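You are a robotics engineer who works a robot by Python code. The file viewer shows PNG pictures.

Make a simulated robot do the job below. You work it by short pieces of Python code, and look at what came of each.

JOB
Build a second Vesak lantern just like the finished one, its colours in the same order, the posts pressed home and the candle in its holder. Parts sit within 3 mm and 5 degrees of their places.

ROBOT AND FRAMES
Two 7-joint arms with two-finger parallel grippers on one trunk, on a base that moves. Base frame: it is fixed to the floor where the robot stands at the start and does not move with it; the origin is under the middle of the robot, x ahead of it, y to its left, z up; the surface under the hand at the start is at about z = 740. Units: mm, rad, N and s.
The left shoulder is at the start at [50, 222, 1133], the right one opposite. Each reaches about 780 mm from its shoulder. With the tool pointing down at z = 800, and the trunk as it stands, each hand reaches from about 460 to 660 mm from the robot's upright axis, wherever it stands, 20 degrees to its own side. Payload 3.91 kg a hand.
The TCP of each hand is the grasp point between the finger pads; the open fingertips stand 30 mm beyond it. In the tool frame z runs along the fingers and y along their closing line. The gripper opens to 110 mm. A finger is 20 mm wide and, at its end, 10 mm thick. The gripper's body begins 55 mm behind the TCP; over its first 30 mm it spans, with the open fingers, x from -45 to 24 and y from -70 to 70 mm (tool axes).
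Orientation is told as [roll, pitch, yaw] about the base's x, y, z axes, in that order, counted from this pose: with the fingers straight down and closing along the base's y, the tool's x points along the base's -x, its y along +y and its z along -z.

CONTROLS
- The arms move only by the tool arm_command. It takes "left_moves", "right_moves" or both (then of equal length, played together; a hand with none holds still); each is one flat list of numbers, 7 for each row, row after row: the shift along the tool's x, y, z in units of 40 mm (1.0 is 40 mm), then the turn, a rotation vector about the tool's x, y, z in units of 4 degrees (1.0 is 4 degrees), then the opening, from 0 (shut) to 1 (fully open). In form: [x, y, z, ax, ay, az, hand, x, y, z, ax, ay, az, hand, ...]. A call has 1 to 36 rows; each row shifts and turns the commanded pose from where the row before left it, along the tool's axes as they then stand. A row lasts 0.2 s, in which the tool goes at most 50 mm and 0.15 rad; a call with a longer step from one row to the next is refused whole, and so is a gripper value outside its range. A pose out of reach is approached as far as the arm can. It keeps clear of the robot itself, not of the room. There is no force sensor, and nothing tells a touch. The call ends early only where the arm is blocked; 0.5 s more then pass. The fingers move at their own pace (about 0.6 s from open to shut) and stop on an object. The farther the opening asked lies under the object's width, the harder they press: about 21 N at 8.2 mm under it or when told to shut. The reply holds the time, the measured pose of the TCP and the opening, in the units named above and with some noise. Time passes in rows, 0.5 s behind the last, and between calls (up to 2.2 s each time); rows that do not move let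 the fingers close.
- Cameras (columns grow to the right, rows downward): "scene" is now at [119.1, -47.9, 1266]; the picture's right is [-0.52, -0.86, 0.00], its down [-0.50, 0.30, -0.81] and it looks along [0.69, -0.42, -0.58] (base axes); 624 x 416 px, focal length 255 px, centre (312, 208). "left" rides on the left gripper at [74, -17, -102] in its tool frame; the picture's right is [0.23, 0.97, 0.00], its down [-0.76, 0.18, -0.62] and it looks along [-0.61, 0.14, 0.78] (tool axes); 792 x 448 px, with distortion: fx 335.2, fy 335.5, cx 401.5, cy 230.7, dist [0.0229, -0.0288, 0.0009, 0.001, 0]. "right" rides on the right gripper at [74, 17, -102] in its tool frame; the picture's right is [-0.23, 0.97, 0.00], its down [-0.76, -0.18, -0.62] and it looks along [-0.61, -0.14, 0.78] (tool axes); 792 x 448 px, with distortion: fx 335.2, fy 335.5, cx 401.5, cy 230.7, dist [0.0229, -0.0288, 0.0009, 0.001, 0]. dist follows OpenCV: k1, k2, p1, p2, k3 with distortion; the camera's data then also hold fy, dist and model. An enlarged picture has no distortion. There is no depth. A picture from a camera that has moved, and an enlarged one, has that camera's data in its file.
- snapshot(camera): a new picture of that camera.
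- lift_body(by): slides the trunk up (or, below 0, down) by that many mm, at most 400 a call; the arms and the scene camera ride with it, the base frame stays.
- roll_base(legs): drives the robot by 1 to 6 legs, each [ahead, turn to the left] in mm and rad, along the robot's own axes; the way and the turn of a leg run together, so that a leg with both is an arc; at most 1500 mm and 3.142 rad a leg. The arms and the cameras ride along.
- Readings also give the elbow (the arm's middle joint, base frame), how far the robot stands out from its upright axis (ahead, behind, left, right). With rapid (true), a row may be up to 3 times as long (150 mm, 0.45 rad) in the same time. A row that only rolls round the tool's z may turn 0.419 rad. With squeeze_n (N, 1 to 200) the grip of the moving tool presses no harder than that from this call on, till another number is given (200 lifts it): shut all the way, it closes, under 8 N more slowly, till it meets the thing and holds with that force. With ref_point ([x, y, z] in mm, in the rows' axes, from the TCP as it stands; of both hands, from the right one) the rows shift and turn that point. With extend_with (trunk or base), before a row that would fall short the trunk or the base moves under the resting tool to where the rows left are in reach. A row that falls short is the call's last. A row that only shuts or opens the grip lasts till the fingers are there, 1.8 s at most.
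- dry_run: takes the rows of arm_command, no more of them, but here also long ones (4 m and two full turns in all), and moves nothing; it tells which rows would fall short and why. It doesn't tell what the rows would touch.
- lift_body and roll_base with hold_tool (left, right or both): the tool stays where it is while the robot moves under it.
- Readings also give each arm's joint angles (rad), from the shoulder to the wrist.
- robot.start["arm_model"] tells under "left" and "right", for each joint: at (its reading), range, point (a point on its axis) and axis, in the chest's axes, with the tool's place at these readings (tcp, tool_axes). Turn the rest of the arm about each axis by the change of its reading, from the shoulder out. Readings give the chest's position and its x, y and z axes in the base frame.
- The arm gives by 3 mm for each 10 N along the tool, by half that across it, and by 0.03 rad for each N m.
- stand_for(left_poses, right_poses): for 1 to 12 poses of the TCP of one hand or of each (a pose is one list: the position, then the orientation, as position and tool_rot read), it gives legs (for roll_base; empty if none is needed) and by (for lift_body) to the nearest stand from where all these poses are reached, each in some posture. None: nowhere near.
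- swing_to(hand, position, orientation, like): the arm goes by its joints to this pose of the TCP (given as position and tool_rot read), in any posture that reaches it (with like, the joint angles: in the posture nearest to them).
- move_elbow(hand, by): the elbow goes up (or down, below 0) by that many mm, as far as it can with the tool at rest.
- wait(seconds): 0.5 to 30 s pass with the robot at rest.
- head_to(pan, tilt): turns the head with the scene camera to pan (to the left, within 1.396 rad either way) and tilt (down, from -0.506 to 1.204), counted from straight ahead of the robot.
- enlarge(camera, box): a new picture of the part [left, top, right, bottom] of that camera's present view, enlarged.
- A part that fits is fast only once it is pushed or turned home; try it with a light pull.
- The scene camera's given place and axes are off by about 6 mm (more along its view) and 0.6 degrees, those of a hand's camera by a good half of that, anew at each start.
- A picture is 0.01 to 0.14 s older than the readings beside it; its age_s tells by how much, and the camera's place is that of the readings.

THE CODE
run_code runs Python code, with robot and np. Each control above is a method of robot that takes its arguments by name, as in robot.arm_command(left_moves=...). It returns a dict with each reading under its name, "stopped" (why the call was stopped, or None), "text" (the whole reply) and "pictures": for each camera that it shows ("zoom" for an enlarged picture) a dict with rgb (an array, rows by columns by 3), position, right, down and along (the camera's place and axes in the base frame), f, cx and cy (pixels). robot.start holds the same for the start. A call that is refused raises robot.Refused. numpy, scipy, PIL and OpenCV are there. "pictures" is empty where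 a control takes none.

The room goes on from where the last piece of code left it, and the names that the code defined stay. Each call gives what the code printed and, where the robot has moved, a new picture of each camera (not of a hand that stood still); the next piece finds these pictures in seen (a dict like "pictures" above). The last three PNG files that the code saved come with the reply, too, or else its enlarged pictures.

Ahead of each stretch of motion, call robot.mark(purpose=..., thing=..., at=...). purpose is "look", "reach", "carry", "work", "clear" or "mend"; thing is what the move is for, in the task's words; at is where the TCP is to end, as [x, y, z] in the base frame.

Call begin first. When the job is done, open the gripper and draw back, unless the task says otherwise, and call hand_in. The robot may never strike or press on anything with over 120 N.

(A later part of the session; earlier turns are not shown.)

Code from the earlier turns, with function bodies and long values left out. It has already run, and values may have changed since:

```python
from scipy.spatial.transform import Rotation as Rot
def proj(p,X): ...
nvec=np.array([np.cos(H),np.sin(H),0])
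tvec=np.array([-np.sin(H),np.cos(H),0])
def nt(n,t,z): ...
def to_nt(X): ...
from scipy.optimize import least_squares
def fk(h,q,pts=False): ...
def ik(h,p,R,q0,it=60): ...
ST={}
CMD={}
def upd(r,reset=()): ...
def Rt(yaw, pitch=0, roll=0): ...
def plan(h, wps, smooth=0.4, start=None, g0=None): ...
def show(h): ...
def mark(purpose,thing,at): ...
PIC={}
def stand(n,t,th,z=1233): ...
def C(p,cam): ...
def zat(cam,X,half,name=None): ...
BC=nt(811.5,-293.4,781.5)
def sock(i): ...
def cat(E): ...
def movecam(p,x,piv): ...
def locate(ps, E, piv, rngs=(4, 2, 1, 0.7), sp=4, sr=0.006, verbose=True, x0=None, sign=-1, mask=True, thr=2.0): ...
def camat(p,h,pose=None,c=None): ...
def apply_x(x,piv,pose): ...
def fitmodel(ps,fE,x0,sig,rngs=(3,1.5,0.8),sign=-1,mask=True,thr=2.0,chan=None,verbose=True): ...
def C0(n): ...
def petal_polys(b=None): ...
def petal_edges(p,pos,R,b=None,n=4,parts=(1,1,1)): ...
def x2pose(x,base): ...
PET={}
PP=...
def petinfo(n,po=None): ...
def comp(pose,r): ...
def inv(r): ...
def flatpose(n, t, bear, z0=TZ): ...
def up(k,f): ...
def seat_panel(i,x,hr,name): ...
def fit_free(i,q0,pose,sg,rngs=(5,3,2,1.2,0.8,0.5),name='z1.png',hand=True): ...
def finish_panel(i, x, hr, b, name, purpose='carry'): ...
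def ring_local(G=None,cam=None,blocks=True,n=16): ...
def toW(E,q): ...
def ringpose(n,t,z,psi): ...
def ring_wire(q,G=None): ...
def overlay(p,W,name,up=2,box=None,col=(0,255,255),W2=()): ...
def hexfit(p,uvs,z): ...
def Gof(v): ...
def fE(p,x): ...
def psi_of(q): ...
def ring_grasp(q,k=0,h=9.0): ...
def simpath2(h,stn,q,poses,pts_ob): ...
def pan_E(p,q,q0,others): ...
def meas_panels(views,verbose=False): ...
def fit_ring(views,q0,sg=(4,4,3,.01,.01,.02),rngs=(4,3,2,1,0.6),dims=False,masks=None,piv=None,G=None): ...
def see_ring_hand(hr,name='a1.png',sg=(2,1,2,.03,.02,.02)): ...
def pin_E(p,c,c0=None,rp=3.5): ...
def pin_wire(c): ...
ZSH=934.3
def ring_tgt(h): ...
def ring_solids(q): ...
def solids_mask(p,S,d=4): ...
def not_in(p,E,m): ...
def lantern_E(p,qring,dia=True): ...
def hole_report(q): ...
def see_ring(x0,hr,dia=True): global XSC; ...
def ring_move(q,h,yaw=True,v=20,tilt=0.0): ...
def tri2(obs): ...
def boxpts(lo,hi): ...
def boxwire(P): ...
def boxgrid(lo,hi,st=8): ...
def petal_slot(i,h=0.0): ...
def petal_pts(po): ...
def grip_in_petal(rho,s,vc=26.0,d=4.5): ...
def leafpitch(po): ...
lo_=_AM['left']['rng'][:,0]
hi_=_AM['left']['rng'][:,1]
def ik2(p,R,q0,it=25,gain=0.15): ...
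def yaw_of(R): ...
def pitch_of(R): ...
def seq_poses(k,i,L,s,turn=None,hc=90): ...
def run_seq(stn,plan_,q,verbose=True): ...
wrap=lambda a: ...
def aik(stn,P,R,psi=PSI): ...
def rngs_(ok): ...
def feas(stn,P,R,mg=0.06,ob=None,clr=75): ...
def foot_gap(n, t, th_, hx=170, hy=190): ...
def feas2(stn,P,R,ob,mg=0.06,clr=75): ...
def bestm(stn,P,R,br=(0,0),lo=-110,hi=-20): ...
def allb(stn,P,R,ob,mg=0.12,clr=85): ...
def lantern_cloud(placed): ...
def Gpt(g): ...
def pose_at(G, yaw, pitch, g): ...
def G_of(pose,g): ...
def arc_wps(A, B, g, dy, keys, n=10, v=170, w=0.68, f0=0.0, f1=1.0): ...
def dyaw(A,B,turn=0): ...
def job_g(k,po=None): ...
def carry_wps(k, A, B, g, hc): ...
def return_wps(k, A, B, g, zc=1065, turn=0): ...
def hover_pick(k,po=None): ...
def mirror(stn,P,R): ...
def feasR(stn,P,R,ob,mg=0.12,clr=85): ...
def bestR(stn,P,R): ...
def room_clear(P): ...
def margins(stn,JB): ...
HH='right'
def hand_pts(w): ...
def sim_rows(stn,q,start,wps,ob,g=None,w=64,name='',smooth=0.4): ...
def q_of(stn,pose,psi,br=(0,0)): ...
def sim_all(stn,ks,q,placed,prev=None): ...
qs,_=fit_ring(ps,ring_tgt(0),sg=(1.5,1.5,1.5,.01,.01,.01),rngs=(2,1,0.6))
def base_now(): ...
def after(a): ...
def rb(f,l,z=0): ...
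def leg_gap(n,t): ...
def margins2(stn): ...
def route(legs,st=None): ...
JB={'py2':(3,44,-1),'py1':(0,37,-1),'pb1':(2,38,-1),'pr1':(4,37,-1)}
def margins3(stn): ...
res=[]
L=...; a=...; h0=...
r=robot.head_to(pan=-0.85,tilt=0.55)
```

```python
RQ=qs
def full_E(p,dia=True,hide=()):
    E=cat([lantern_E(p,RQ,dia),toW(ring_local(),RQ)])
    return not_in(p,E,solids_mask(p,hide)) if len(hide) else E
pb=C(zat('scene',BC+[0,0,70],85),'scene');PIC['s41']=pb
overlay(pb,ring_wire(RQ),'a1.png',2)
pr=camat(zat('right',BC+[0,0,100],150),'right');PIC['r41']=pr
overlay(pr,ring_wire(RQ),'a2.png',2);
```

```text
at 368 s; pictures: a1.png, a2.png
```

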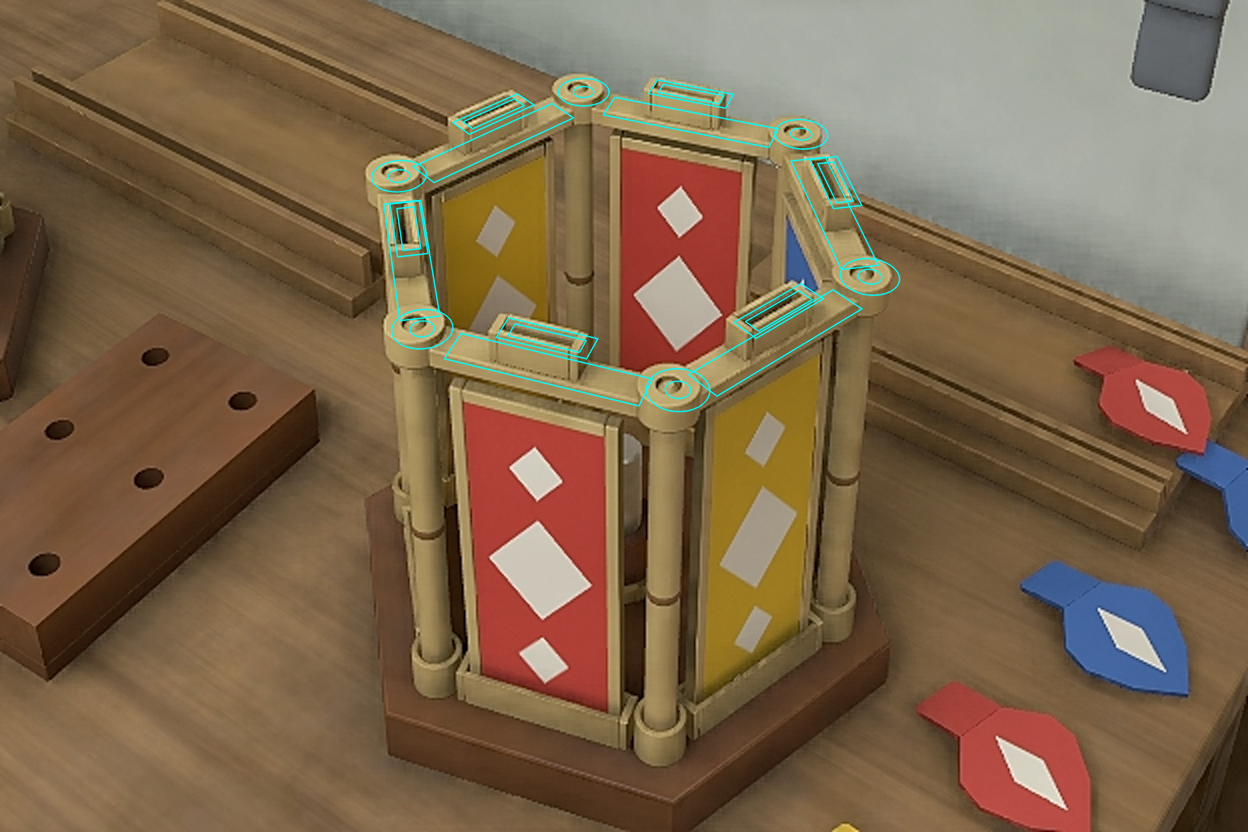

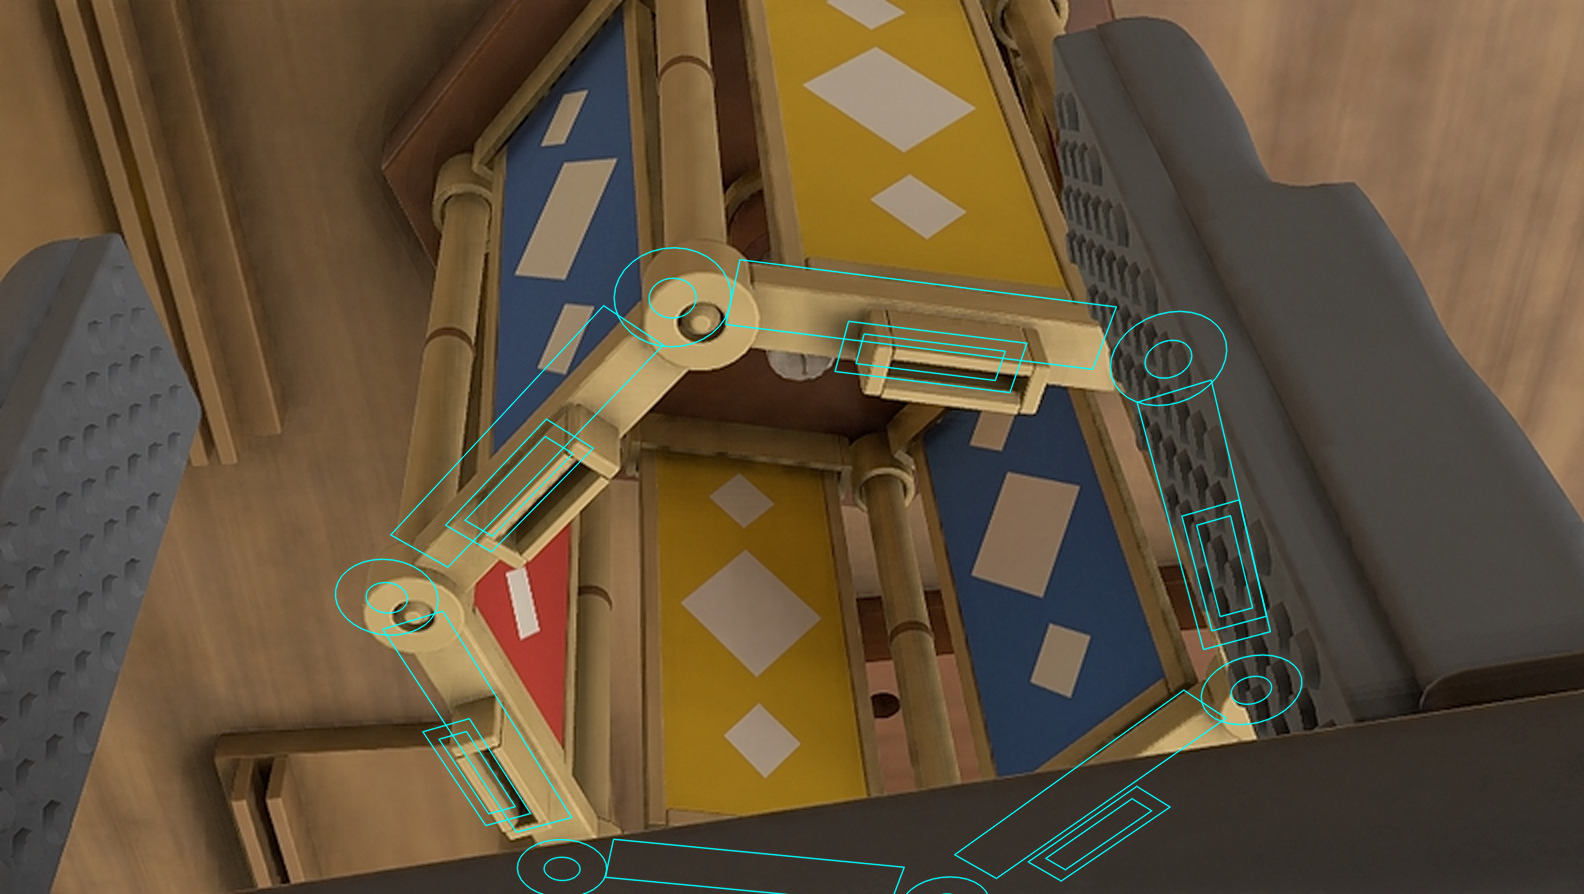

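```python
capc=lambda i:np.r_[sock(i)[:2],ZSH+12]
def init_x(p,pairs):
    def f(x): return np.r_[np.concatenate([proj(movecam(p,x,BC),X)[0]-np.array(uv) for X,uv in pairs]),x[:3]/8,x[3:]/0.004]
    return least_squares(f,np.zeros(6),x_scale=[1,1,1,.01,.01,.01]).x
print([proj(pr,capc(i))[0].round()*2 for i in range(6)])
near=lambda p,uv:min((capc(i) for i in range(6)),key=lambda X:np.linalg.norm(proj(p,X)[0]-uv))
x0=init_x(pr,[(near(pr,np.array(uv)/2),np.array(uv)/2) for uv in ((702,321),(413,616))])
XR=locate(pr,full_E(movecam(pr,x0,BC)),BC,(3,2,1,0.7),x0=x0,sp=8)
x0=init_x(pb,[(near(pb,np.array(uv)/2),np.array(uv)/2) for uv in ((578,88),(798,130),(862,273),(670,384),(416,324),(393,172))])
XSC=locate(pb,full_E(movecam(pb,x0,BC)),BC,(3,2,1,0.7),x0=x0,sp=8)
pS=movecam(C(zat('scene',nt(860,-460,750),95),'scene'),XSC,BC)
pR=movecam(camat(zat('right',nt(860,-460,750),200),'right'),XR,BC);PIC['r41p']=pR;PIC['s41p']=pS
def petal_wire(po):
    leaf,dia,stem,ln=petal_polys();return [(w-ln*PP['th']/2)@po[1].T+po[0] for w in (leaf,dia)]+[(stem-[0,PP['th']/2,0])@po[1].T+po[0]]
W=[w for k in PET for w in petal_wire(PET[k])]
overlay(pS,W,'a1.png',2.5);overlay(pR,W,'a2.png',2);
```

```text
[array([944., 904.]), array([562., 868.]), array([386., 598.]), array([670., 298.]), array([1166.,  360.]), array([1250.,  690.])]
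locate n 571 inl 338 med 0.231 shift [4.83, -5.22, -0.21] rot [0.06, 0.02, 0.2]
locate n 802 inl 608 med 0.137 shift [0.95, -3.14, -1.09] rot [-0.07, -0.08, 0.26]
at 368 s; pictures: a1.png, a2.png
```

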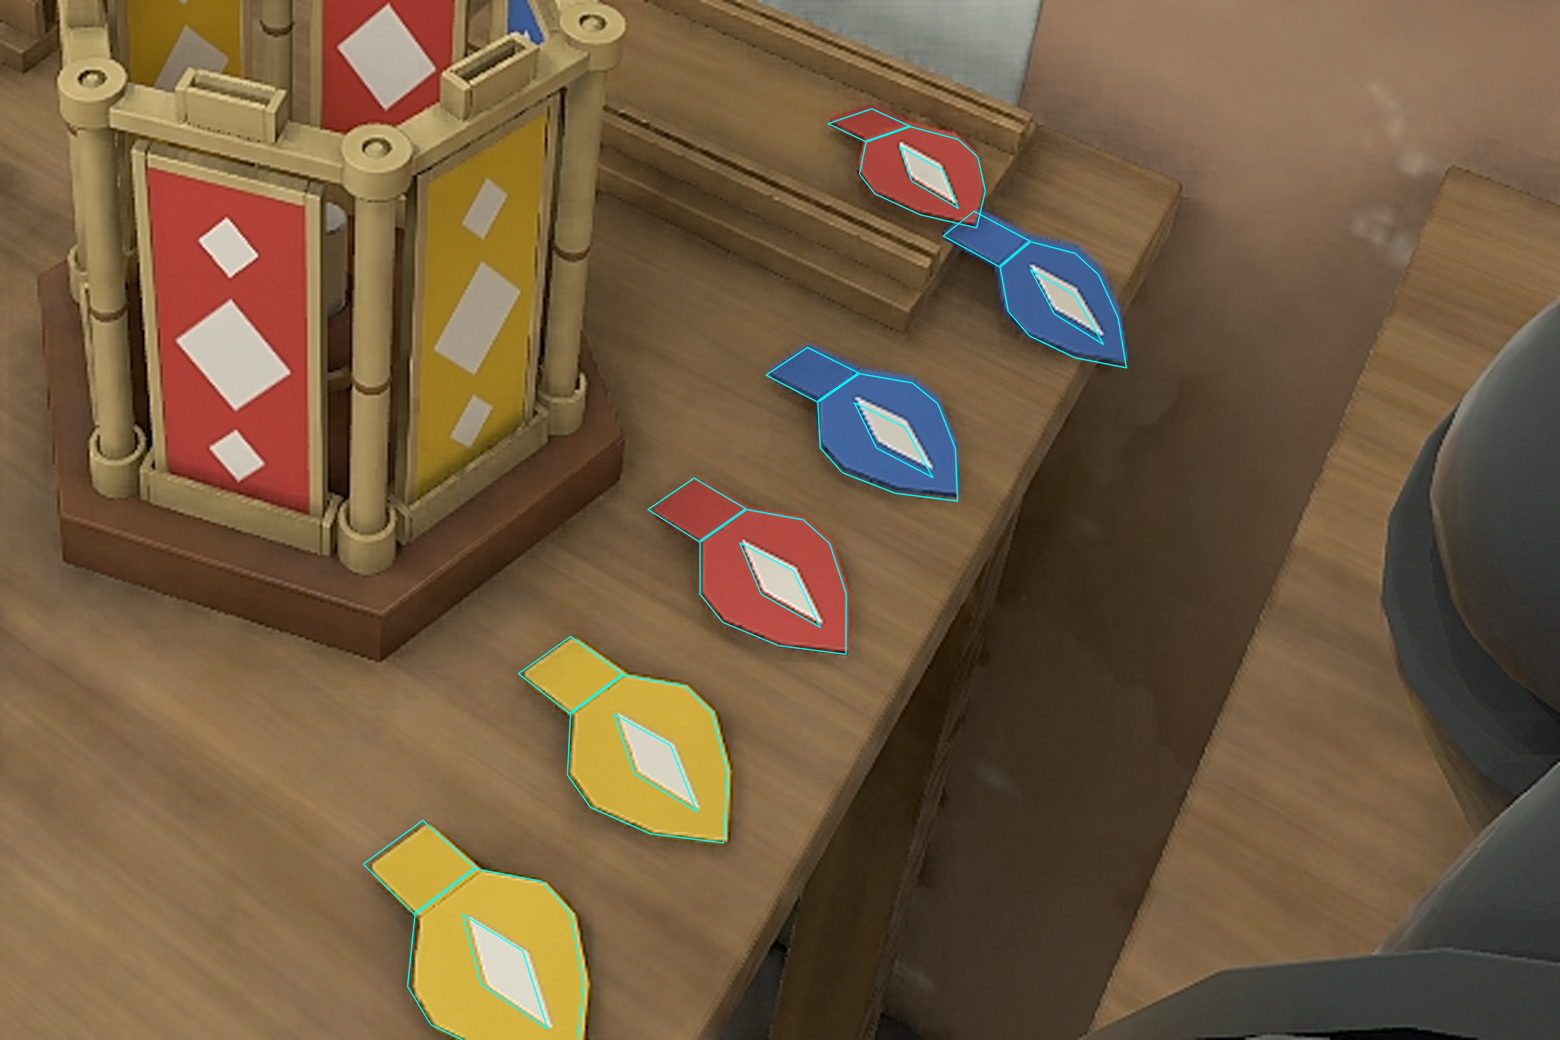

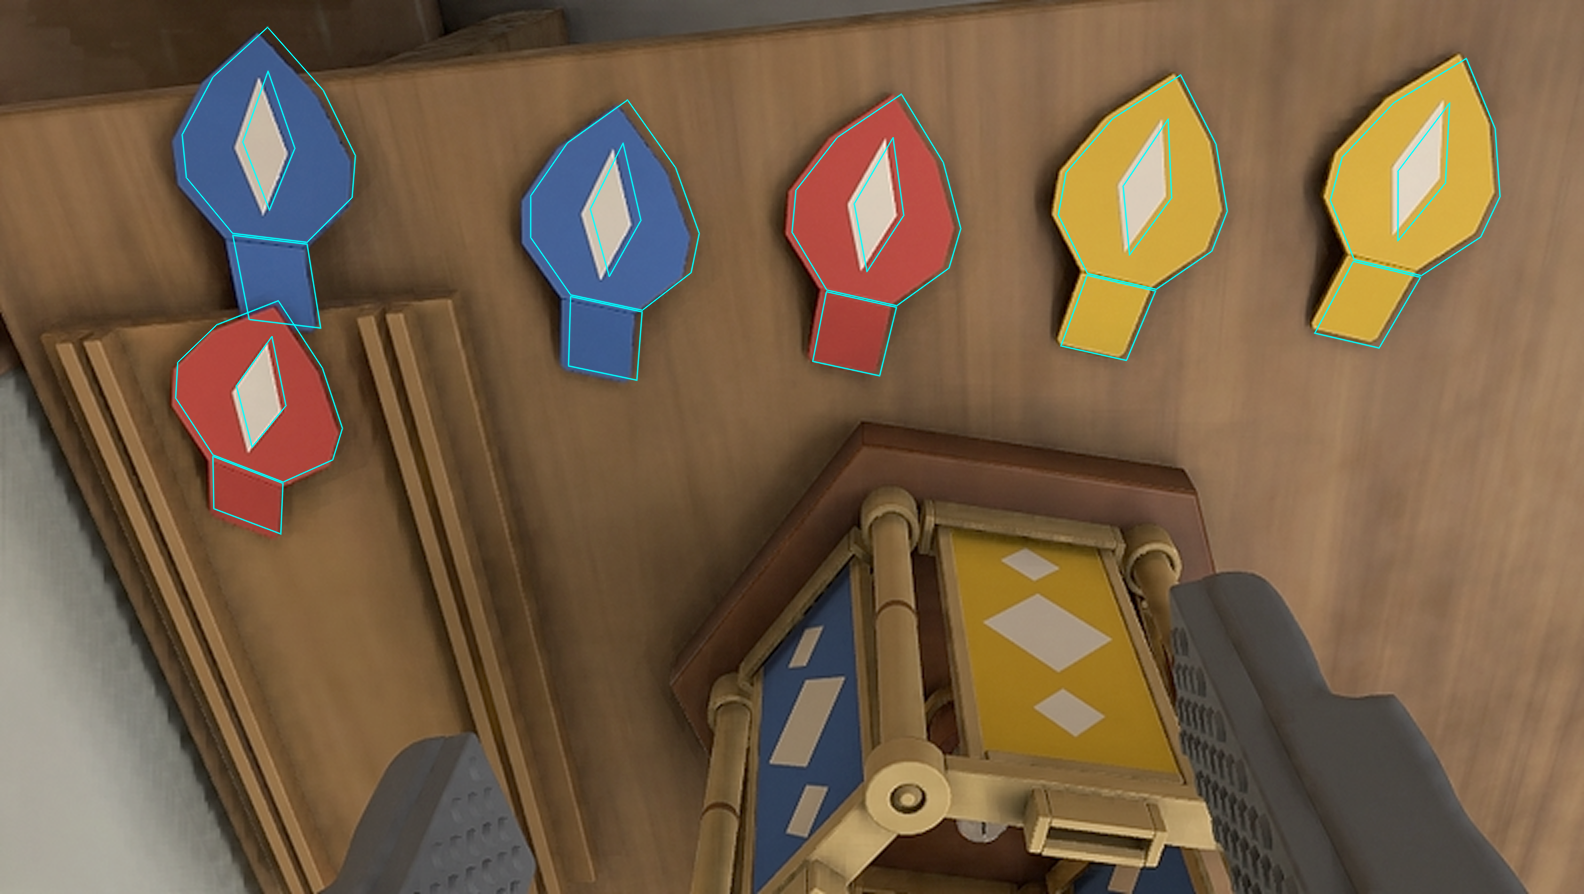

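```python
pRw=movecam(camat(zat('right',BC+[0,0,40],200),'right'),XR,BC)
XR=locate(camat(zat('right',BC+[0,0,60],150),'right'),full_E(pRw),BC,(2,1,0.7),x0=XR,sp=8,sr=0.01)
pR=movecam(camat(zat('right',nt(860,-460,750),200),'right'),XR,BC)
PETOLD=dict(PET)
for k in PET:
    po=PET[k]
    def fE(p,x):
        return petal_edges(p,*x2pose(x,po),parts=(1,1,0 if k=='pb2' else 1))
    y=fitmodel([pS,pR],fE,np.zeros(6),[4,4,3,.03,.03,.04],(4,3,2,1,0.7),sign=0,thr=4,mask=False)
    PET[k]=x2pose(y,po);petinfo(k)
W=[w for k in PET for w in petal_wire(PET[k])]
overlay(pS,W,'a1.png',2.5);overlay(pR,W,'a2.png',2);
```

```text
locate n 604 inl 354 med 0.23 shift [4.83, -5.26, -0.14] rot [0.07, 0.02, 0.2]
fit n 126 inl 100 med 0.072
py2 joint [ 677.7 -448.9  747.2] tip [ 662.8 -504.6  739.6] wide [ 644.9 -467.   743.4] [ 697.  -481.1  744.2] stem end [ 695.6 -428.4  740. ] [ 672.8 -422.3  739.7] bearing -105 stem pitch 17 roll -1
fit n 136 inl 121 med 0.095
py1 joint [ 763.4 -448.9  747.3] tip [ 748.5 -504.6  739.9] wide [ 730.6 -467.   743.7] [ 782.7 -481.   744.2] stem end [ 781.2 -428.3  739.9] [ 758.4 -422.2  739.7] bearing -105 stem pitch 17 roll -0
fit n 136 inl 106 med 0.088
pr1 joint [ 849.  -448.3  747.5] tip [ 834.2 -504.1  740.2] wide [ 816.2 -466.6  744.8] [ 868.4 -480.3  743.7] stem end [ 866.5 -427.6  739.7] [ 843.6 -421.6  740.2] bearing -104 stem pitch 17 roll 1
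fit n 136 inl 98 med 0.164
pr2 joint [1063.4 -407.1  762.9] tip [1037.2 -458.9  759.1] wide [1027.5 -418.3  761.7] [1075.7 -442.5  760.6] stem end [1084.5 -391.   753.6] [1063.5 -380.3  754.1] bearing -116 stem pitch 21 roll 1
fit n 136 inl 100 med 0.112
pb1 joint [ 934.4 -450.5  747.9] tip [ 919.3 -506.3  741.3] wide [ 901.6 -468.6  745.7] [ 953.7 -482.6  744.1] stem end [ 951.9 -430.   739.8] [ 929.1 -423.9  740.4] bearing -104 stem pitch 18 roll 2
fit n 112 inl 92 med 0.088
pb2 joint [1034.9 -476.8  756.6] tip [1025.9 -530.7  736.6] wide [1004.3 -496.7  748. ] [1057.5 -505.3  747.2] stem end [1050.6 -453.5  754.5] [1027.3 -449.7  754.9] bearing -99 stem pitch 4 roll 1
at 368 s; pictures: a1.png, a2.png
```

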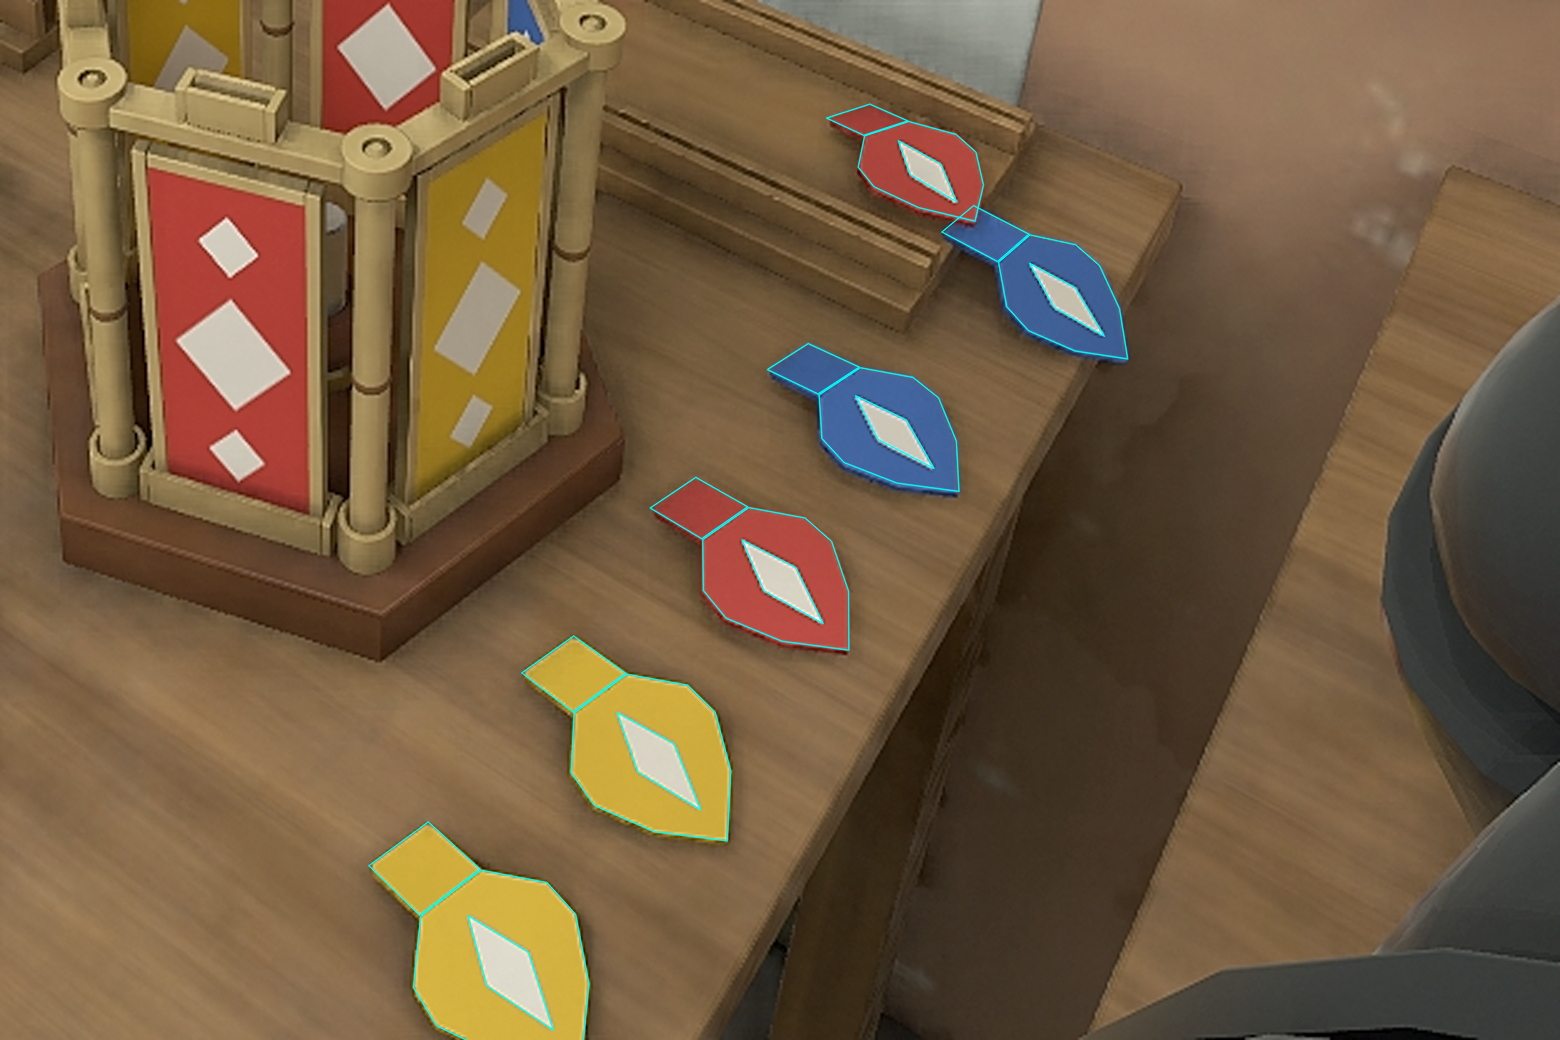

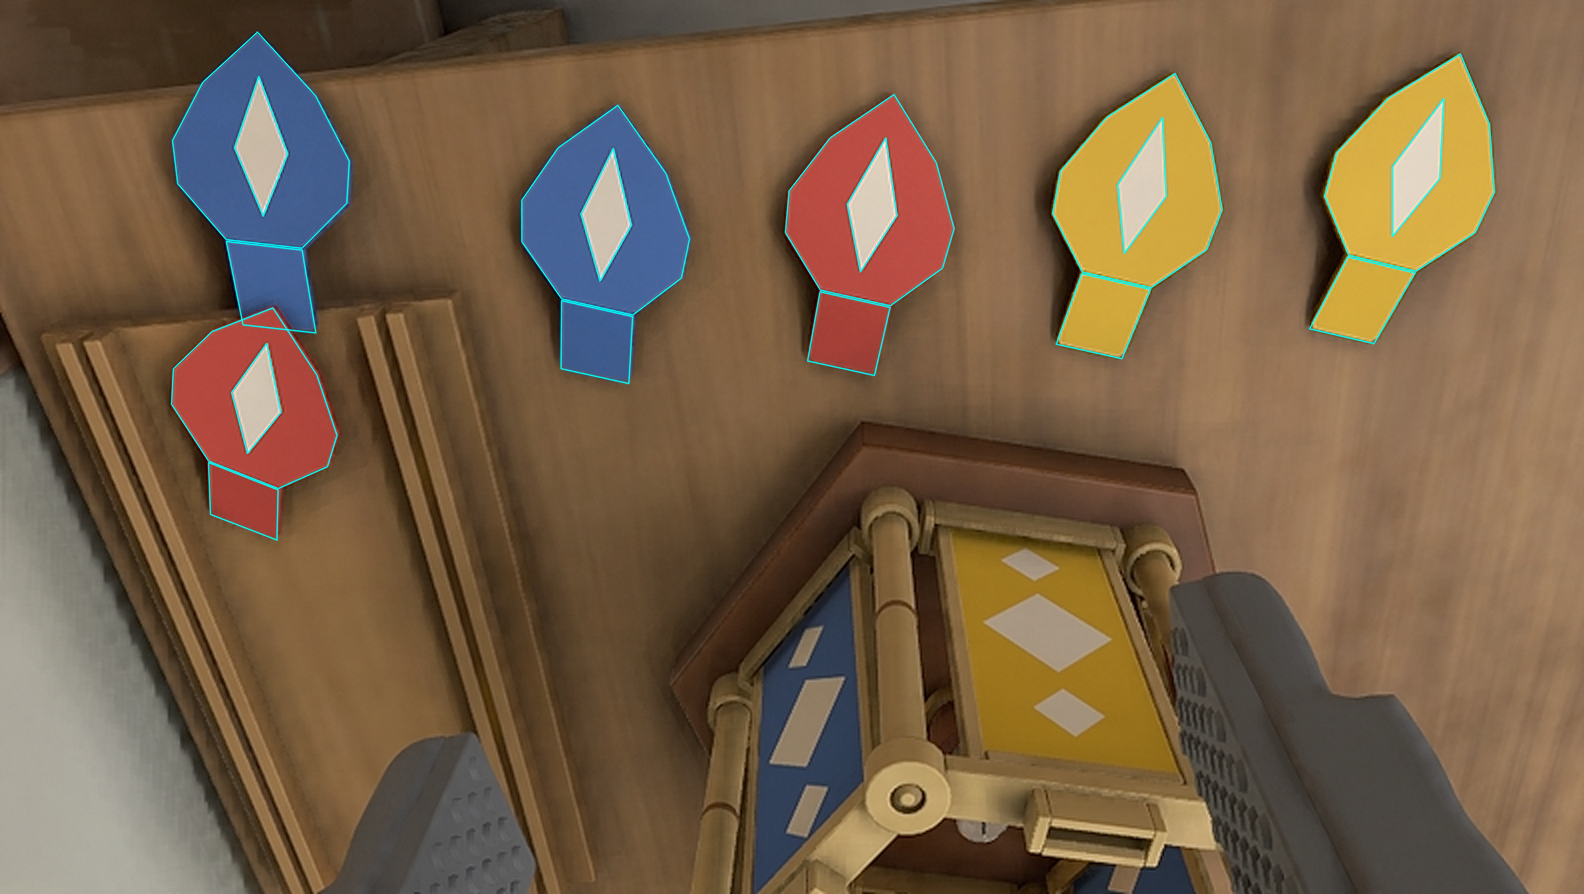

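```python
for k in ('py2','py1','pr1','pb1'):
    v=to_nt(PET[k][0]);u=PET[k][1][:,2];PET[k]=flatpose(v[0],v[1],np.degrees(np.arctan2(u@tvec,u@nvec)),738.9)
def stn_now(dz=0):
    c=np.array(ST['chest position'])+[0,0,dz];Rc=np.array(ST['chest axes']).reshape(3,3).T;return apply_x(XR,BC,(c,Rc))
JOBS={'pr1':(4,39,-1,0),'py2':(3,46,-1,0),'py1':(0,37,-1,-1),'pr2':(1,32,1,1),'pb2':(5,22,1,0),'pb1':(2,24,1,0)}
HC={'pr1':30,'py2':24,'py1':95,'pr2':60,'pb2':95,'pb1':30}
RT={'py2':0,'py1':0,'pr2':0,'pb2':0,'pb1':1}
stn=stn_now();qn=np.array(ST['right_joint angles']);st0=apply_x(XR,BC,CMD['right']);Hv=hover_pick('pr1');g=job_g('pr1')
print(yaw_of(st0[1]),yaw_of(Hv[1]))
for turn in (1,-1):
    B1=(Hv[0]+[0,0,50],Hv[1]);w=arc_wps(st0,B1,g,dyaw(st0,Hv,turn),[],v=200)+[dict(p=Hv[0],v=110)]
    q=sim_rows(stn,qn,st0,w,lantern_cloud([]),name='first%+d'%turn)
for psi in (40,55,70,90): print(psi,q_of(stn,Hv,psi).round(2).tolist())
q=q_of(stn,Hv,55)
q,prev=sim_all(stn,['pr1','py2','py1'],q,[])
stn2=stn_now(-90)
q,_=ik('right',stn2[1].T@(prev[0]-stn2[0]),stn2[1].T@prev[1],q)
q,prev=sim_all(stn2,['pr2','pb2','pb1'],q,[4,3,0],prev)
```

```text
99.78065974585479 -104.36328170968495
first+1   rows 25 err  0.0 margin 0.38(j6) dq 0.30 | arm 148 body  56 fing/petal  33 room  47 | q [0.97, 1.62, -2.12, 1.72, -0.87, -0.34, -0.59] elbow [814.0, -717.0, 1212.0]
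first-1   rows 31 err  0.0 margin 0.02(j5) dq 0.33 | arm 148 body  79 fing/petal  37 room  47 | q [1.43, 1.65, -2.55, 1.72, 2.32, 0.3, 2.47] elbow [813.0, -728.0, 1208.0]
40 [-1.47, 1.44, 0.4, 1.72, -0.73, -0.27, -0.81]
55 [-1.17, 1.26, 0.28, 1.72, -0.06, -0.18, -1.67]
70 [-1.02, 1.07, 0.32, 1.72, 0.68, -0.25, -2.6]
90 [-0.86, 0.83, 0.42, 1.72, 0.96, -0.45, -3.13]
down      rows  5 err  0.0 margin 0.02(j1) dq 0.09 | arm 116 body  84 fing/petal  35 room  28 | q [-0.89, 1.19, 0.03, 1.62, -0.03, -0.16, -1.78] elbow [788.0, -784.0, 1138.0]
pr1>4     rows 18 err  0.0 margin 0.02(j1) dq 0.88 | arm 120 body  66 fing/petal  10 room  30 | q [-1.13, 2.17, 0.58, 1.04, 2.62, -1.54, -2.22] elbow [768.0, -543.0, 1282.0]
insert    rows  6 err  0.0 margin 0.02(j1) dq 0.04 | arm 215 body  82 fing/petal  28 room 264 | q [-1.13, 2.24, 0.41, 1.03, 2.77, -1.47, -2.32] elbow [758.0, -529.0, 1287.0]
to py2    rows 21 err  6.7 margin 0.02(j4) dq 0.48 | arm 131 body  69 fing/petal   5 room  37 | q [0.28, 1.38, -1.58, 2.12, -0.62, -1.01, -0.98] elbow [806.0, -692.0, 1149.0]
down      rows  5 err  0.0 margin 0.40(j4) dq 0.04 | arm  99 body 140 fing/petal  82 room  16 | q [0.26, 1.29, -1.59, 2.0, -0.66, -0.99, -0.94] elbow [799.0, -686.0, 1125.0]
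py2>3     rows 16 err  0.0 margin 0.02(j6) dq 0.52 | arm 102 body  61 fing/petal  10 room  18 | q [1.54, 1.13, -1.6, 1.18, 1.67, -1.98, -2.95] elbow [787.0, -567.0, 1218.0]
insert    rows  6 err  0.0 margin 0.03(j6) dq 0.01 | arm 192 body  47 fing/petal  19 room 289 | q [1.5, 1.13, -1.61, 1.17, 1.67, -1.93, -2.96] elbow [787.0, -565.0, 1211.0]
to py1    rows 17 err  0.0 margin 0.02(j3) dq 0.66 | arm 153 body  50 fing/petal   5 room  52 | q [1.37, 1.57, -2.55, 1.99, -0.44, -0.58, -1.01] elbow [815.0, -705.0, 1204.0]
down      rows  5 err  0.0 margin 0.02(j3) dq 0.08 | arm 121 body  82 fing/petal  54 room  34 | q [1.24, 1.41, -2.55, 1.88, -0.57, -0.65, -0.75] elbow [812.0, -663.0, 1188.0]
py1>0     rows 34 err  0.0 margin 0.02(j3) dq 0.30 | arm 125 body  45 fing/petal  10 room  36 | q [1.65, 1.32, -1.8, 1.48, 1.38, -0.82, 0.39] elbow [807.0, -621.0, 1225.0]
insert    rows  6 err  0.0 margin 0.74(j3) dq 0.01 | arm 151 body  29 fing/petal  28 room 276 | q [1.61, 1.31, -1.83, 1.47, 1.36, -0.76, 0.41] elbow [806.0, -618.0, 1221.0]
to pr2    rows 19 err  0.0 margin 0.14(j3) dq 0.19 | arm 142 body  31 fing/petal   5 room  58 | q [1.74, 1.56, -2.42, 0.96, 2.38, -0.53, -0.59] elbow [815.0, -693.0, 1120.0]
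down      rows  5 err  0.0 margin 0.04(j5) dq 0.16 | arm 164 body 118 fing/petal 110 room  45 | q [1.52, 1.45, -2.44, 0.87, 2.83, -0.46, -0.86] elbow [814.0, -664.0, 1114.0]
pr2>1     rows 26 err  0.0 margin 0.02(j3) dq 0.19 | arm 167 body  58 fing/petal  10 room  47 | q [2.36, 1.08, -2.55, 1.47, 1.28, -1.29, -1.61] elbow [781.0, -592.0, 1228.0]
insert    rows  6 err  0.0 margin 0.02(j3) dq 0.01 | arm 149 body  44 fing/petal  17 room 261 | q [2.31, 1.08, -2.55, 1.48, 1.25, -1.26, -1.58] elbow [783.0, -589.0, 1221.0]
to pb2    rows 25 err  0.0 margin 0.02(j3) dq 0.10 | arm 152 body  48 fing/petal   5 room  59 | q [2.84, 2.07, -2.46, 0.95, 1.28, -1.28, -0.81] elbow [782.0, -735.0, 1001.0]
down      rows  5 err  0.0 margin 0.02(j3) dq 0.03 | arm 152 body 153 fing/petal 137 room  27 | q [2.92, 2.1, -2.55, 0.86, 1.27, -1.22, -0.87] elbow [778.0, -725.0, 991.0]
pb2>5     rows 28 err 90.4 margin 0.02(j3) dq 0.37 | arm 125 body  36 fing/petal  10 room  31 | q [1.92, 1.37, -2.12, 1.25, 2.84, -1.04, 1.64] elbow [810.0, -637.0, 1148.0]
insert    rows  6 err  0.0 margin 0.02(j5) dq 0.04 | arm 109 body  27 fing/petal  13 room 220 | q [1.75, 1.37, -1.98, 1.23, 2.84, -1.03, 1.6] elbow [810.0, -635.0, 1138.0]
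to pb1    rows 27 err  0.0 margin 0.02(j6) dq 0.23 | arm 113 body  28 fing/petal   5 room  52 | q [2.67, 2.33, -2.36, 1.57, 1.04, -1.3, -0.34] elbow [737.0, -784.0, 952.0]
down      rows  5 err  0.0 margin 0.14(j3) dq 0.02 | arm 142 body  77 fing/petal  53 room  22 | q [2.7, 2.36, -2.42, 1.5, 1.02, -1.23, -0.38] elbow [731.0, -780.0, 943.0]
pb1>2     rows 19 err  0.0 margin 0.02(j3) dq 0.16 | arm 129 body  44 fing/petal  10 room  25 | q [2.11, 0.82, -2.54, 1.18, 1.52, -1.85, -0.82] elbow [740.0, -519.0, 1227.0]
insert    rows  6 err  0.0 margin 0.03(j3) dq 0.01 | arm 109 body  42 fing/petal  15 room 278 | q [2.07, 0.82, -2.54, 1.18, 1.52, -1.82, -0.79] elbow [740.0, -515.0, 1219.0]
at 368 s; pictures: none, as the robot has not moved
```

```python
def first_wps(k,st0,turn=0):
    Hv=hover_pick(k);g=job_g(k);B1=(Hv[0]+[0,0,50],Hv[1]);return arc_wps(st0,B1,g,dyaw(st0,Hv,turn),[],v=200)+[dict(p=Hv[0],v=110)]
def ride(stn_a,stn_b,pose): return stn_b[1]@stn_a[1].T@(pose[0]-stn_a[0])+stn_b[0],stn_b[1]@stn_a[1].T@pose[1]
def turned(stn,dh,dz): return stn[0]+[0,0,dz],Rot.from_euler('z',np.radians(dh)).as_matrix()@stn[1]
print('--- far two first, heading 68, trunk -95')
JOBS.update({'pr2':(1,32,1,1),'pb2':(5,22,1,0),'pb1':(2,38,-1,0),'pr1':(4,39,-1,0),'py2':(3,44,-1,0)})
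HC={'pr2':30,'pb2':40,'pb1':30,'pr1':30,'py2':24,'py1':95}
s2=turned(stn,-18,-95);p_=ride(stn,s2,st0);print(to_nt(p_[0]))
q=sim_rows(s2,qn,p_,first_wps('pr2',p_),lantern_cloud([]),name='first')
q,prev=sim_all(s2,['pr2','pb2'],q,[])
RT={'py2':0,'py1':0,'pr2':0,'pb2':0,'pb1':0,'pr1':0}
for st_ in ((218,-550,50,1205),(216,-490,43,1205)):
    s3=stand(*st_);print('--- stand 1',st_);qq=q_of(s3,hover_pick('pb1'),75);print(qq.round(2))
    qq,pv=sim_all(s3,['pb1','pr1','py2','py1'],qq,[1,5])
```

```text
--- far two first, heading 68, trunk -95
[ 900.9 -666.2 1018.2]
first     rows 13 err  0.0 margin 0.39(j6) dq 0.15 | arm 192 body 118 fing/petal 117 room  58 | q [0.9, 0.99, -0.79, 0.71, 1.43, -0.91, -0.39] elbow [795.0, -718.0, 1029.0]
down      rows  5 err  0.0 margin 0.55(j4) dq 0.04 | arm 164 body 118 fing/petal 110 room  45 | q [0.89, 0.92, -0.78, 0.59, 1.45, -0.85, -0.49] elbow [787.0, -703.0, 1017.0]
pr2>1     rows 26 err 54.6 margin 0.02(j4) dq 0.32 | arm 167 body 101 fing/petal  10 room  47 | q [1.68, 0.14, -1.51, 0.05, 1.03, -1.32, -2.3] elbow [648.0, -498.0, 1160.0]
insert    rows  6 err 56.2 margin 0.02(j4) dq 0.17 | arm 202 body  81 fing/petal  27 room 261 | q [1.66, 0.13, -2.29, 0.05, 1.8, -1.26, -2.28] elbow [651.0, -498.0, 1140.0]
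to pb2    rows 25 err 60.3 margin 0.02(j4) dq 0.10 | arm 181 body  71 fing/petal   5 room  59 | q [1.22, 0.82, -2.05, 0.05, 2.68, -1.17, -1.16] elbow [782.0, -656.0, 1044.0]
down      rows  5 err 24.1 margin 0.02(j4) dq 0.03 | arm 150 body 153 fing/petal 137 room  27 | q [1.14, 0.81, -2.01, 0.05, 2.7, -1.11, -1.18] elbow [777.0, -658.0, 1028.0]
pb2>5     rows 26 err 68.4 margin 0.02(j4) dq 0.18 | arm 110 body  34 fing/petal  10 room  31 | q [1.52, 0.4, -1.71, 0.05, 2.84, -1.6, 1.53] elbow [712.0, -539.0, 1111.0]
insert    rows  6 err 32.0 margin 0.02(j5) dq 0.01 | arm  93 body  27 fing/petal  25 room 220 | q [1.48, 0.4, -1.7, 0.05, 2.84, -1.59, 1.49] elbow [711.0, -540.0, 1100.0]
--- stand 1 (218, -550, 50, 1205)
[ 0.8  1.1 -1.3  0.9  2.3 -0.6  1.9]
down      rows  5 err  0.0 margin 0.51(j5) dq 0.05 | arm 118 body  98 fing/petal  55 room  26 | q [0.74, 0.99, -1.25, 0.77, 2.36, -0.62, 1.82] elbow [684.0, -713.0, 1078.0]
pb1>2     rows 19 err  0.0 margin 0.28(j6) dq 0.14 | arm 122 body  48 fing/petal  10 room  28 | q [1.66, 0.54, -1.84, 1.02, 1.22, -1.72, 2.06] elbow [695.0, -540.0, 1224.0]
insert    rows  6 err  0.0 margin 0.29(j6) dq 0.01 | arm 157 body  32 fing/petal  18 room 263 | q [1.62, 0.53, -1.85, 1.01, 1.21, -1.68, 2.08] elbow [695.0, -538.0, 1214.0]
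to pr1    rows 21 err  0.0 margin 0.17(j6) dq 0.22 | arm 148 body  34 fing/petal   5 room  47 | q [0.93, 1.29, -1.67, 1.42, 2.25, -0.25, 2.17] elbow [687.0, -774.0, 1143.0]
down      rows  5 err  0.0 margin 0.48(j5) dq 0.06 | arm 116 body  84 fing/petal  35 room  28 | q [0.77, 1.22, -1.54, 1.32, 2.39, -0.24, 1.99] elbow [684.0, -764.0, 1118.0]
pr1>4     rows 18 err 167.1 margin 0.02(j4) dq 0.68 | arm 120 body  51 fing/petal  10 room  30 | q [1.51, 0.28, -2.55, 0.05, 2.69, -1.99, 2.98] elbow [661.0, -481.0, 1172.0]
insert    rows  6 err 166.2 margin 0.02(j4) dq 0.01 | arm 126 body  35 fing/petal  18 room 264 | q [1.48, 0.29, -2.55, 0.05, 2.7, -1.99, 2.98] elbow [660.0, -482.0, 1163.0]
to py2    rows 21 err 284.7 margin 0.02(j4) dq 0.69 | arm   0 body  37 fing/petal   5 room  41 | q [0.51, 0.53, -1.02, 0.05, 2.84, -1.16, 1.03] elbow [615.0, -636.0, 979.0]
down      rows  5 err 214.1 margin 0.02(j4) dq 0.03 | arm   0 body 135 fing/petal  82 room  20 | q [0.46, 0.49, -0.94, 0.05, 2.84, -1.09, 0.96] elbow [600.0, -635.0, 968.0]
py2>3     rows 16 err 251.9 margin 0.02(j4) dq 0.38 | arm   0 body  59 fing/petal  10 room  22 | q [1.57, 0.12, -2.55, 0.05, 2.25, -1.99, 2.5] elbow [631.0, -444.0, 1188.0]
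insert    rows  6 err 32.6 margin 0.02(j4) dq 0.01 | arm 160 body  46 fing/petal  19 room 288 | q [1.54, 0.12, -2.55, 0.05, 2.26, -1.99, 2.52] elbow [630.0, -444.0, 1179.0]
to py1    rows 17 err 207.3 margin 0.02(j4) dq 0.56 | arm  57 body  50 fing/petal   5 room  52 | q [0.78, 0.6, -1.52, 0.05, 2.84, -1.1, 1.43] elbow [654.0, -613.0, 1024.0]
down      rows  5 err 165.3 margin 0.02(j4) dq 0.03 | arm  27 body  82 fing/petal  54 room  34 | q [0.71, 0.57, -1.43, 0.05, 2.84, -1.02, 1.37] elbow [642.0, -614.0, 1009.0]
py1>0     rows 34 err 646.1 margin 0.02(j4) dq 0.64 | arm  30 body  45 fing/petal  10 room  36 | q [0.69, 0.7, -1.24, 0.05, 2.84, -1.46, 2.98] elbow [657.0, -647.0, 1023.0]
insert    rows  6 err 643.9 margin 0.02(j4) dq 0.01 | arm  41 body  29 fing/petal  17 room 276 | q [0.66, 0.69, -1.24, 0.05, 2.84, -1.45, 2.98] elbow [652.0, -648.0, 1017.0]
--- stand 1 (216, -490, 43, 1205)
[ 0.9  1.  -1.4  0.8  2.4 -0.7  1.8]
down      rows  5 err  0.0 margin 0.43(j5) dq 0.06 | arm 118 body  98 fing/petal  55 room  26 | q [0.84, 0.9, -1.35, 0.63, 2.43, -0.73, 1.68] elbow [666.0, -677.0, 1074.0]
pb1>2     rows 19 err  0.0 margin 0.36(j6) dq 0.12 | arm 122 body  48 fing/petal  10 room  28 | q [1.74, 0.52, -1.97, 1.13, 1.3, -1.64, 2.07] elbow [688.0, -534.0, 1242.0]
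insert    rows  6 err  0.0 margin 0.37(j6) dq 0.01 | arm 157 body  32 fing/petal  18 room 263 | q [1.7, 0.51, -1.98, 1.12, 1.29, -1.61, 2.09] elbow [688.0, -531.0, 1232.0]
to pr1    rows 21 err  0.0 margin 0.26(j6) dq 0.20 | arm 148 body  34 fing/petal   5 room  47 | q [1.0, 1.24, -1.74, 1.36, 2.43, -0.33, 1.93] elbow [661.0, -755.0, 1141.0]
down      rows  5 err  0.0 margin 0.32(j5) dq 0.05 | arm 116 body  84 fing/petal  35 room  28 | q [0.87, 1.17, -1.64, 1.25, 2.54, -0.33, 1.78] elbow [660.0, -744.0, 1117.0]
pr1>4     rows 18 err 151.3 margin 0.02(j4) dq 0.85 | arm 120 body  51 fing/petal  10 room  30 | q [1.51, 0.22, -2.55, 0.05, 2.65, -1.99, 2.98] elbow [654.0, -459.0, 1171.0]
insert    rows  6 err 150.2 margin 0.02(j4) dq 0.01 | arm 127 body  35 fing/petal  18 room 264 | q [1.48, 0.22, -2.55, 0.05, 2.66, -1.99, 2.98] elbow [653.0, -460.0, 1162.0]
to py2    rows 21 err 279.8 margin 0.02(j4) dq 0.65 | arm   0 body  37 fing/petal   5 room  41 | q [0.54, 0.56, -1.1, 0.05, 2.84, -1.24, 1.01] elbow [605.0, -626.0, 984.0]
down      rows  5 err 204.2 margin 0.02(j4) dq 0.02 | arm   0 body 135 fing/petal  82 room  20 | q [0.48, 0.52, -1.04, 0.05, 2.84, -1.17, 0.94] elbow [591.0, -625.0, 973.0]
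py2>3     rows 16 err 247.7 margin 0.02(j4) dq 0.33 | arm   0 body  59 fing/petal  10 room  22 | q [1.57, 0.07, -2.55, 0.05, 2.23, -1.99, 2.43] elbow [629.0, -423.0, 1188.0]
insert    rows  6 err 43.1 margin 0.02(j4) dq 0.01 | arm 158 body  46 fing/petal  19 room 288 | q [1.54, 0.07, -2.55, 0.05, 2.23, -1.99, 2.45] elbow [628.0, -423.0, 1179.0]
to py1    rows 17 err 199.8 margin 0.02(j4) dq 0.57 | arm  62 body  50 fing/petal   5 room  52 | q [0.8, 0.6, -1.56, 0.05, 2.84, -1.16, 1.37] elbow [643.0, -602.0, 1027.0]
down      rows  5 err 155.9 margin 0.02(j4) dq 0.03 | arm  32 body  82 fing/petal  54 room  34 | q [0.74, 0.57, -1.48, 0.05, 2.84, -1.08, 1.31] elbow [631.0, -602.0, 1012.0]
py1>0     rows 34 err 632.4 margin 0.02(j4) dq 0.65 | arm  35 body  45 fing/petal  10 room  36 | q [0.74, 0.65, -1.59, 0.05, 2.84, -1.45, 2.98] elbow [639.0, -623.0, 1021.0]
insert    rows  6 err 570.9 margin 0.02(j4) dq 0.01 | arm  40 body  29 fing/petal  17 room 276 | q [0.71, 0.64, -1.59, 0.05, 2.84, -1.44, 2.98] elbow [634.0, -624.0, 1015.0]
at 368 s; pictures: none, as the robot has not moved
```

```python
import time
def sm(f,a,b): u=np.clip((f-a)/(b-a),0,1);return 0.6*u+0.4*u*u*(3-2*u)
def gen_path(A,B,g,dy,par,v=190,n=14):
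    # smooth way from pose A to pose B; the grip point rises to zc on the way
    xa,xb,ya0,ya1,p0_,p1_,lam,zc,za,zb=par
    ya,pa,pb_=yaw_of(A[1]),pitch_of(A[1]),pitch_of(B[1])
    rA=Rot.from_matrix(Rt(ya,pa).T@A[1]).as_rotvec();rB=Rot.from_matrix(Rt(ya+dy,pb_).T@B[1]).as_rotvec()
    off=g[1].T@(Gpt(g)-g[0]);piv=off*(1-lam)+lam*np.array([0,0,-190.]);Qa,Qb=A[0]+A[1]@piv,B[0]+B[1]@piv;Ga,Gb=G_of(A,g),G_of(B,g);out=[]
    zc=max(zc,Ga[2],Gb[2])
    for f in np.linspace(0,1,n+1)[1:]:
        R=Rt(ya+dy*sm(f,ya0,ya1),pa+(pb_-pa)*sm(f,p0_,p1_))@Rot.from_rotvec(rA*(1-f)+rB*f).as_matrix()
        P=Qa+(Qb-Qa)*sm(f,xa,xb)-R@piv;zg=Ga[2]+(zc-Ga[2])*sm(f,0,za)+(Gb[2]-zc)*sm(f,zb,1)
        P[2]=zg-(R@off)[2];out.append(dict(p=P,R=R,v=v,w=0.68))
    return out
_hp={}
def score_rows(stn,q,start,wps,ob,g,w,skip=2):
    c,Rc=stn;pl=plan(HH,wps,0.4,start=start,g0=0.5)
    if w not in _hp: a,b=hand_pts(w);_hp[w]=(a[::3],b[::4])
    HPs,FPs=_hp[w];S=np.vstack([petal_pts(inv(g))[::3],FPs]) if g is not None else FPs
    PR=[(P,R) for P,R,_ in pl];Hw=np.vstack([HPs@R.T+P for P,R in PR]);ch=ob.query(Hw,distance_upper_bound=80)[0].min();cn=min(room_clear(Hw))
    mid=PR[skip:-skip] or PR;Sw=np.vstack([S@R.T+P for P,R in mid]);cp_=min(ob.query(Sw,distance_upper_bound=80)[0].min(),min(room_clear(Sw)))
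    cost=0.12*len(pl)+0.004*sum(np.linalg.norm(a[0]-b[0]) for a,b in zip(PR,PR[1:]))+0.3*max(0,28-ch)+0.4*max(0,22-cp_)+0.3*max(0,17-cn)
    if cost>25: return cost+20,q,None
    em=0;dq=0;mg=[];zel=2000
    for P,R in PR:
        q2,e=ik(HH,Rc.T@(P-c),Rc.T@R,q,12);dq=max(dq,np.abs(q2-q).max());q=q2;em=max(em,e);m=np.minimum(q-lo_,hi_-q);m[3]=min(m[3],q[3]-0.3);mg.append(m.min())
        if e>5: return cost+20,q,None
    cost+=em*3+8*max(0,dq-0.2)+6*np.mean(np.clip(0.2-np.array(mg),0,None))+10*max(0,0.1-mg[-1])
    return cost,q,'rows %d err %.1f dq %.2f margin %.2f/%.2f body %.0f fing %.0f room %.0f'%(len(pl),em,dq,min(mg),mg[-1],min(ch,80),min(cp_,80),cn)
def search(stn,q,A,B,g,dy,ob,pre,post,held,up,N=40,seed=0,name='',par0=None):
    # pre/post: straight bits at both ends; up: True if the way leads from the table up to the lantern
    rs=np.random.RandomState(seed);A1=(pre[-1]['p'],A[1]) if pre else A;B1=(B[0]+post,B[1]);zG=G_of(B1 if up else A1,g)[2]
    base=np.array(par0 if par0 is not None else [0.25,0.95,0.05,0.95,0.05,0.9,0.5,zG+15,0.6,0.85] if up else [0.05,0.75,0.05,0.95,0.1,0.95,0.5,zG+15,0.15,0.4])
    lo=np.array([0,.5,0,.5,0,.5,0,zG,.1,.25]);hi=np.array([.45,1,.45,1,.45,1,1,zG+110,.8,.92]);best=None
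    for it in range(N):
        par=base if it==0 else np.clip((best[1] if it>N//4 else base)+rs.randn(10)*(hi-lo)*(0.3 if it<N//2 else 0.13),lo,hi)
        wps=pre+gen_path(A1,B1,g,dy,par)+[dict(p=B[0],v=70 if up else 110)]
        c,q2,info=score_rows(stn,q,A,wps,ob,g if held else None,54 if held else 64,skip=3)
        if best is None or c<best[0]: best=(c,par,wps,q2,info)
    el=to_nt(stn[1]@fk(HH,best[3],True)[2][3]+stn[0]).round().tolist()
    print('%-8s cost %.1f'%(name,best[0]),best[4],'q',best[3].round(2).tolist(),el);return best[2],best[3]
def plan_carry(stn,q,k,A,g,placed,N=40,h=21,seed=0):
    i,L,s,turn=JOBS[k];B=comp(petal_slot(i,h),g)
    return search(stn,q,A,B,g,dyaw(A,B,turn),lantern_cloud(placed),[dict(p=A[0]+[0,0,30],v=70)],np.array([0,0,7. if i==3 else 14.]),True,True,N,seed,name=k+'>%d'%i)
def plan_return(stn,q,k,A,placed,turn=0,N=40,first=False,seed=0):
    g=job_g(k);B=hover_pick(k);pre=[] if first else [dict(p=A[0]-A[1][:,2]*26+[0,0,14],v=90)]
    return search(stn,q,A,B,g,dyaw(A,B,turn),lantern_cloud(placed),pre,np.array([0,0,35.]),False,False,N,seed,name='to '+k)
def settle(stn,q,pose):
    return ik(HH,stn[1].T@(pose[0]-stn[0]),stn[1].T@pose[1],q)[0]
JOBS={'pr1':(4,39,-1,0),'py2':(3,46,-1,0),'py1':(0,37,-1,-1),'pb1':(2,24,1,0),'pr2':(1,32,1,1),'pb2':(5,24,1,0)}
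t0_=time.time();q=qn;prev=st0;placed=[]
for k,turn in (('pr1',1),('py2',0)):
    w,q=plan_return(stn,q,k,prev,placed,turn,N=24,first=not placed);g=job_g(k);A=comp(PET[k],g);q=settle(stn,q,A)
    w,q=plan_carry(stn,q,k,A,g,placed,N=24);prev=comp(petal_slot(JOBS[k][0]),g);q=settle(stn,q,prev);placed=placed+[JOBS[k][0]];print(time.time()-t0_)
```

```text
to pr1   cost 5.1 rows 25 err 0.0 dq 0.26 margin 0.16/0.54 body 74 fing 49 room 48 q [0.86, 1.62, -2.02, 1.72, -0.87, -0.34, -0.57] [814.0, -716.0, 1213.0]
pr1>4    cost 8.1 rows 22 err 0.0 dq 0.51 margin 0.02/0.06 body 80 fing 22 room 30 q [-1.02, 2.51, -0.13, 1.04, 0.13, 1.47, 0.56] [710.0, -492.0, 1330.0]
5.110357761383057
to py2   cost 24.0 None q [-0.26, 2.02, -0.61, 2.49, -2.77, 0.8, 2.03] [793.0, -666.0, 1333.0]
py2>3    cost 7.8 rows 20 err 0.0 dq 0.57 margin 0.02/0.10 body 55 fing 45 room 18 q [1.69, 1.12, -1.84, 1.18, -1.38, 1.91, 0.18] [786.0, -565.0, 1235.0]
8.517882823944092
at 368 s; pictures: none, as the robot has not moved
```

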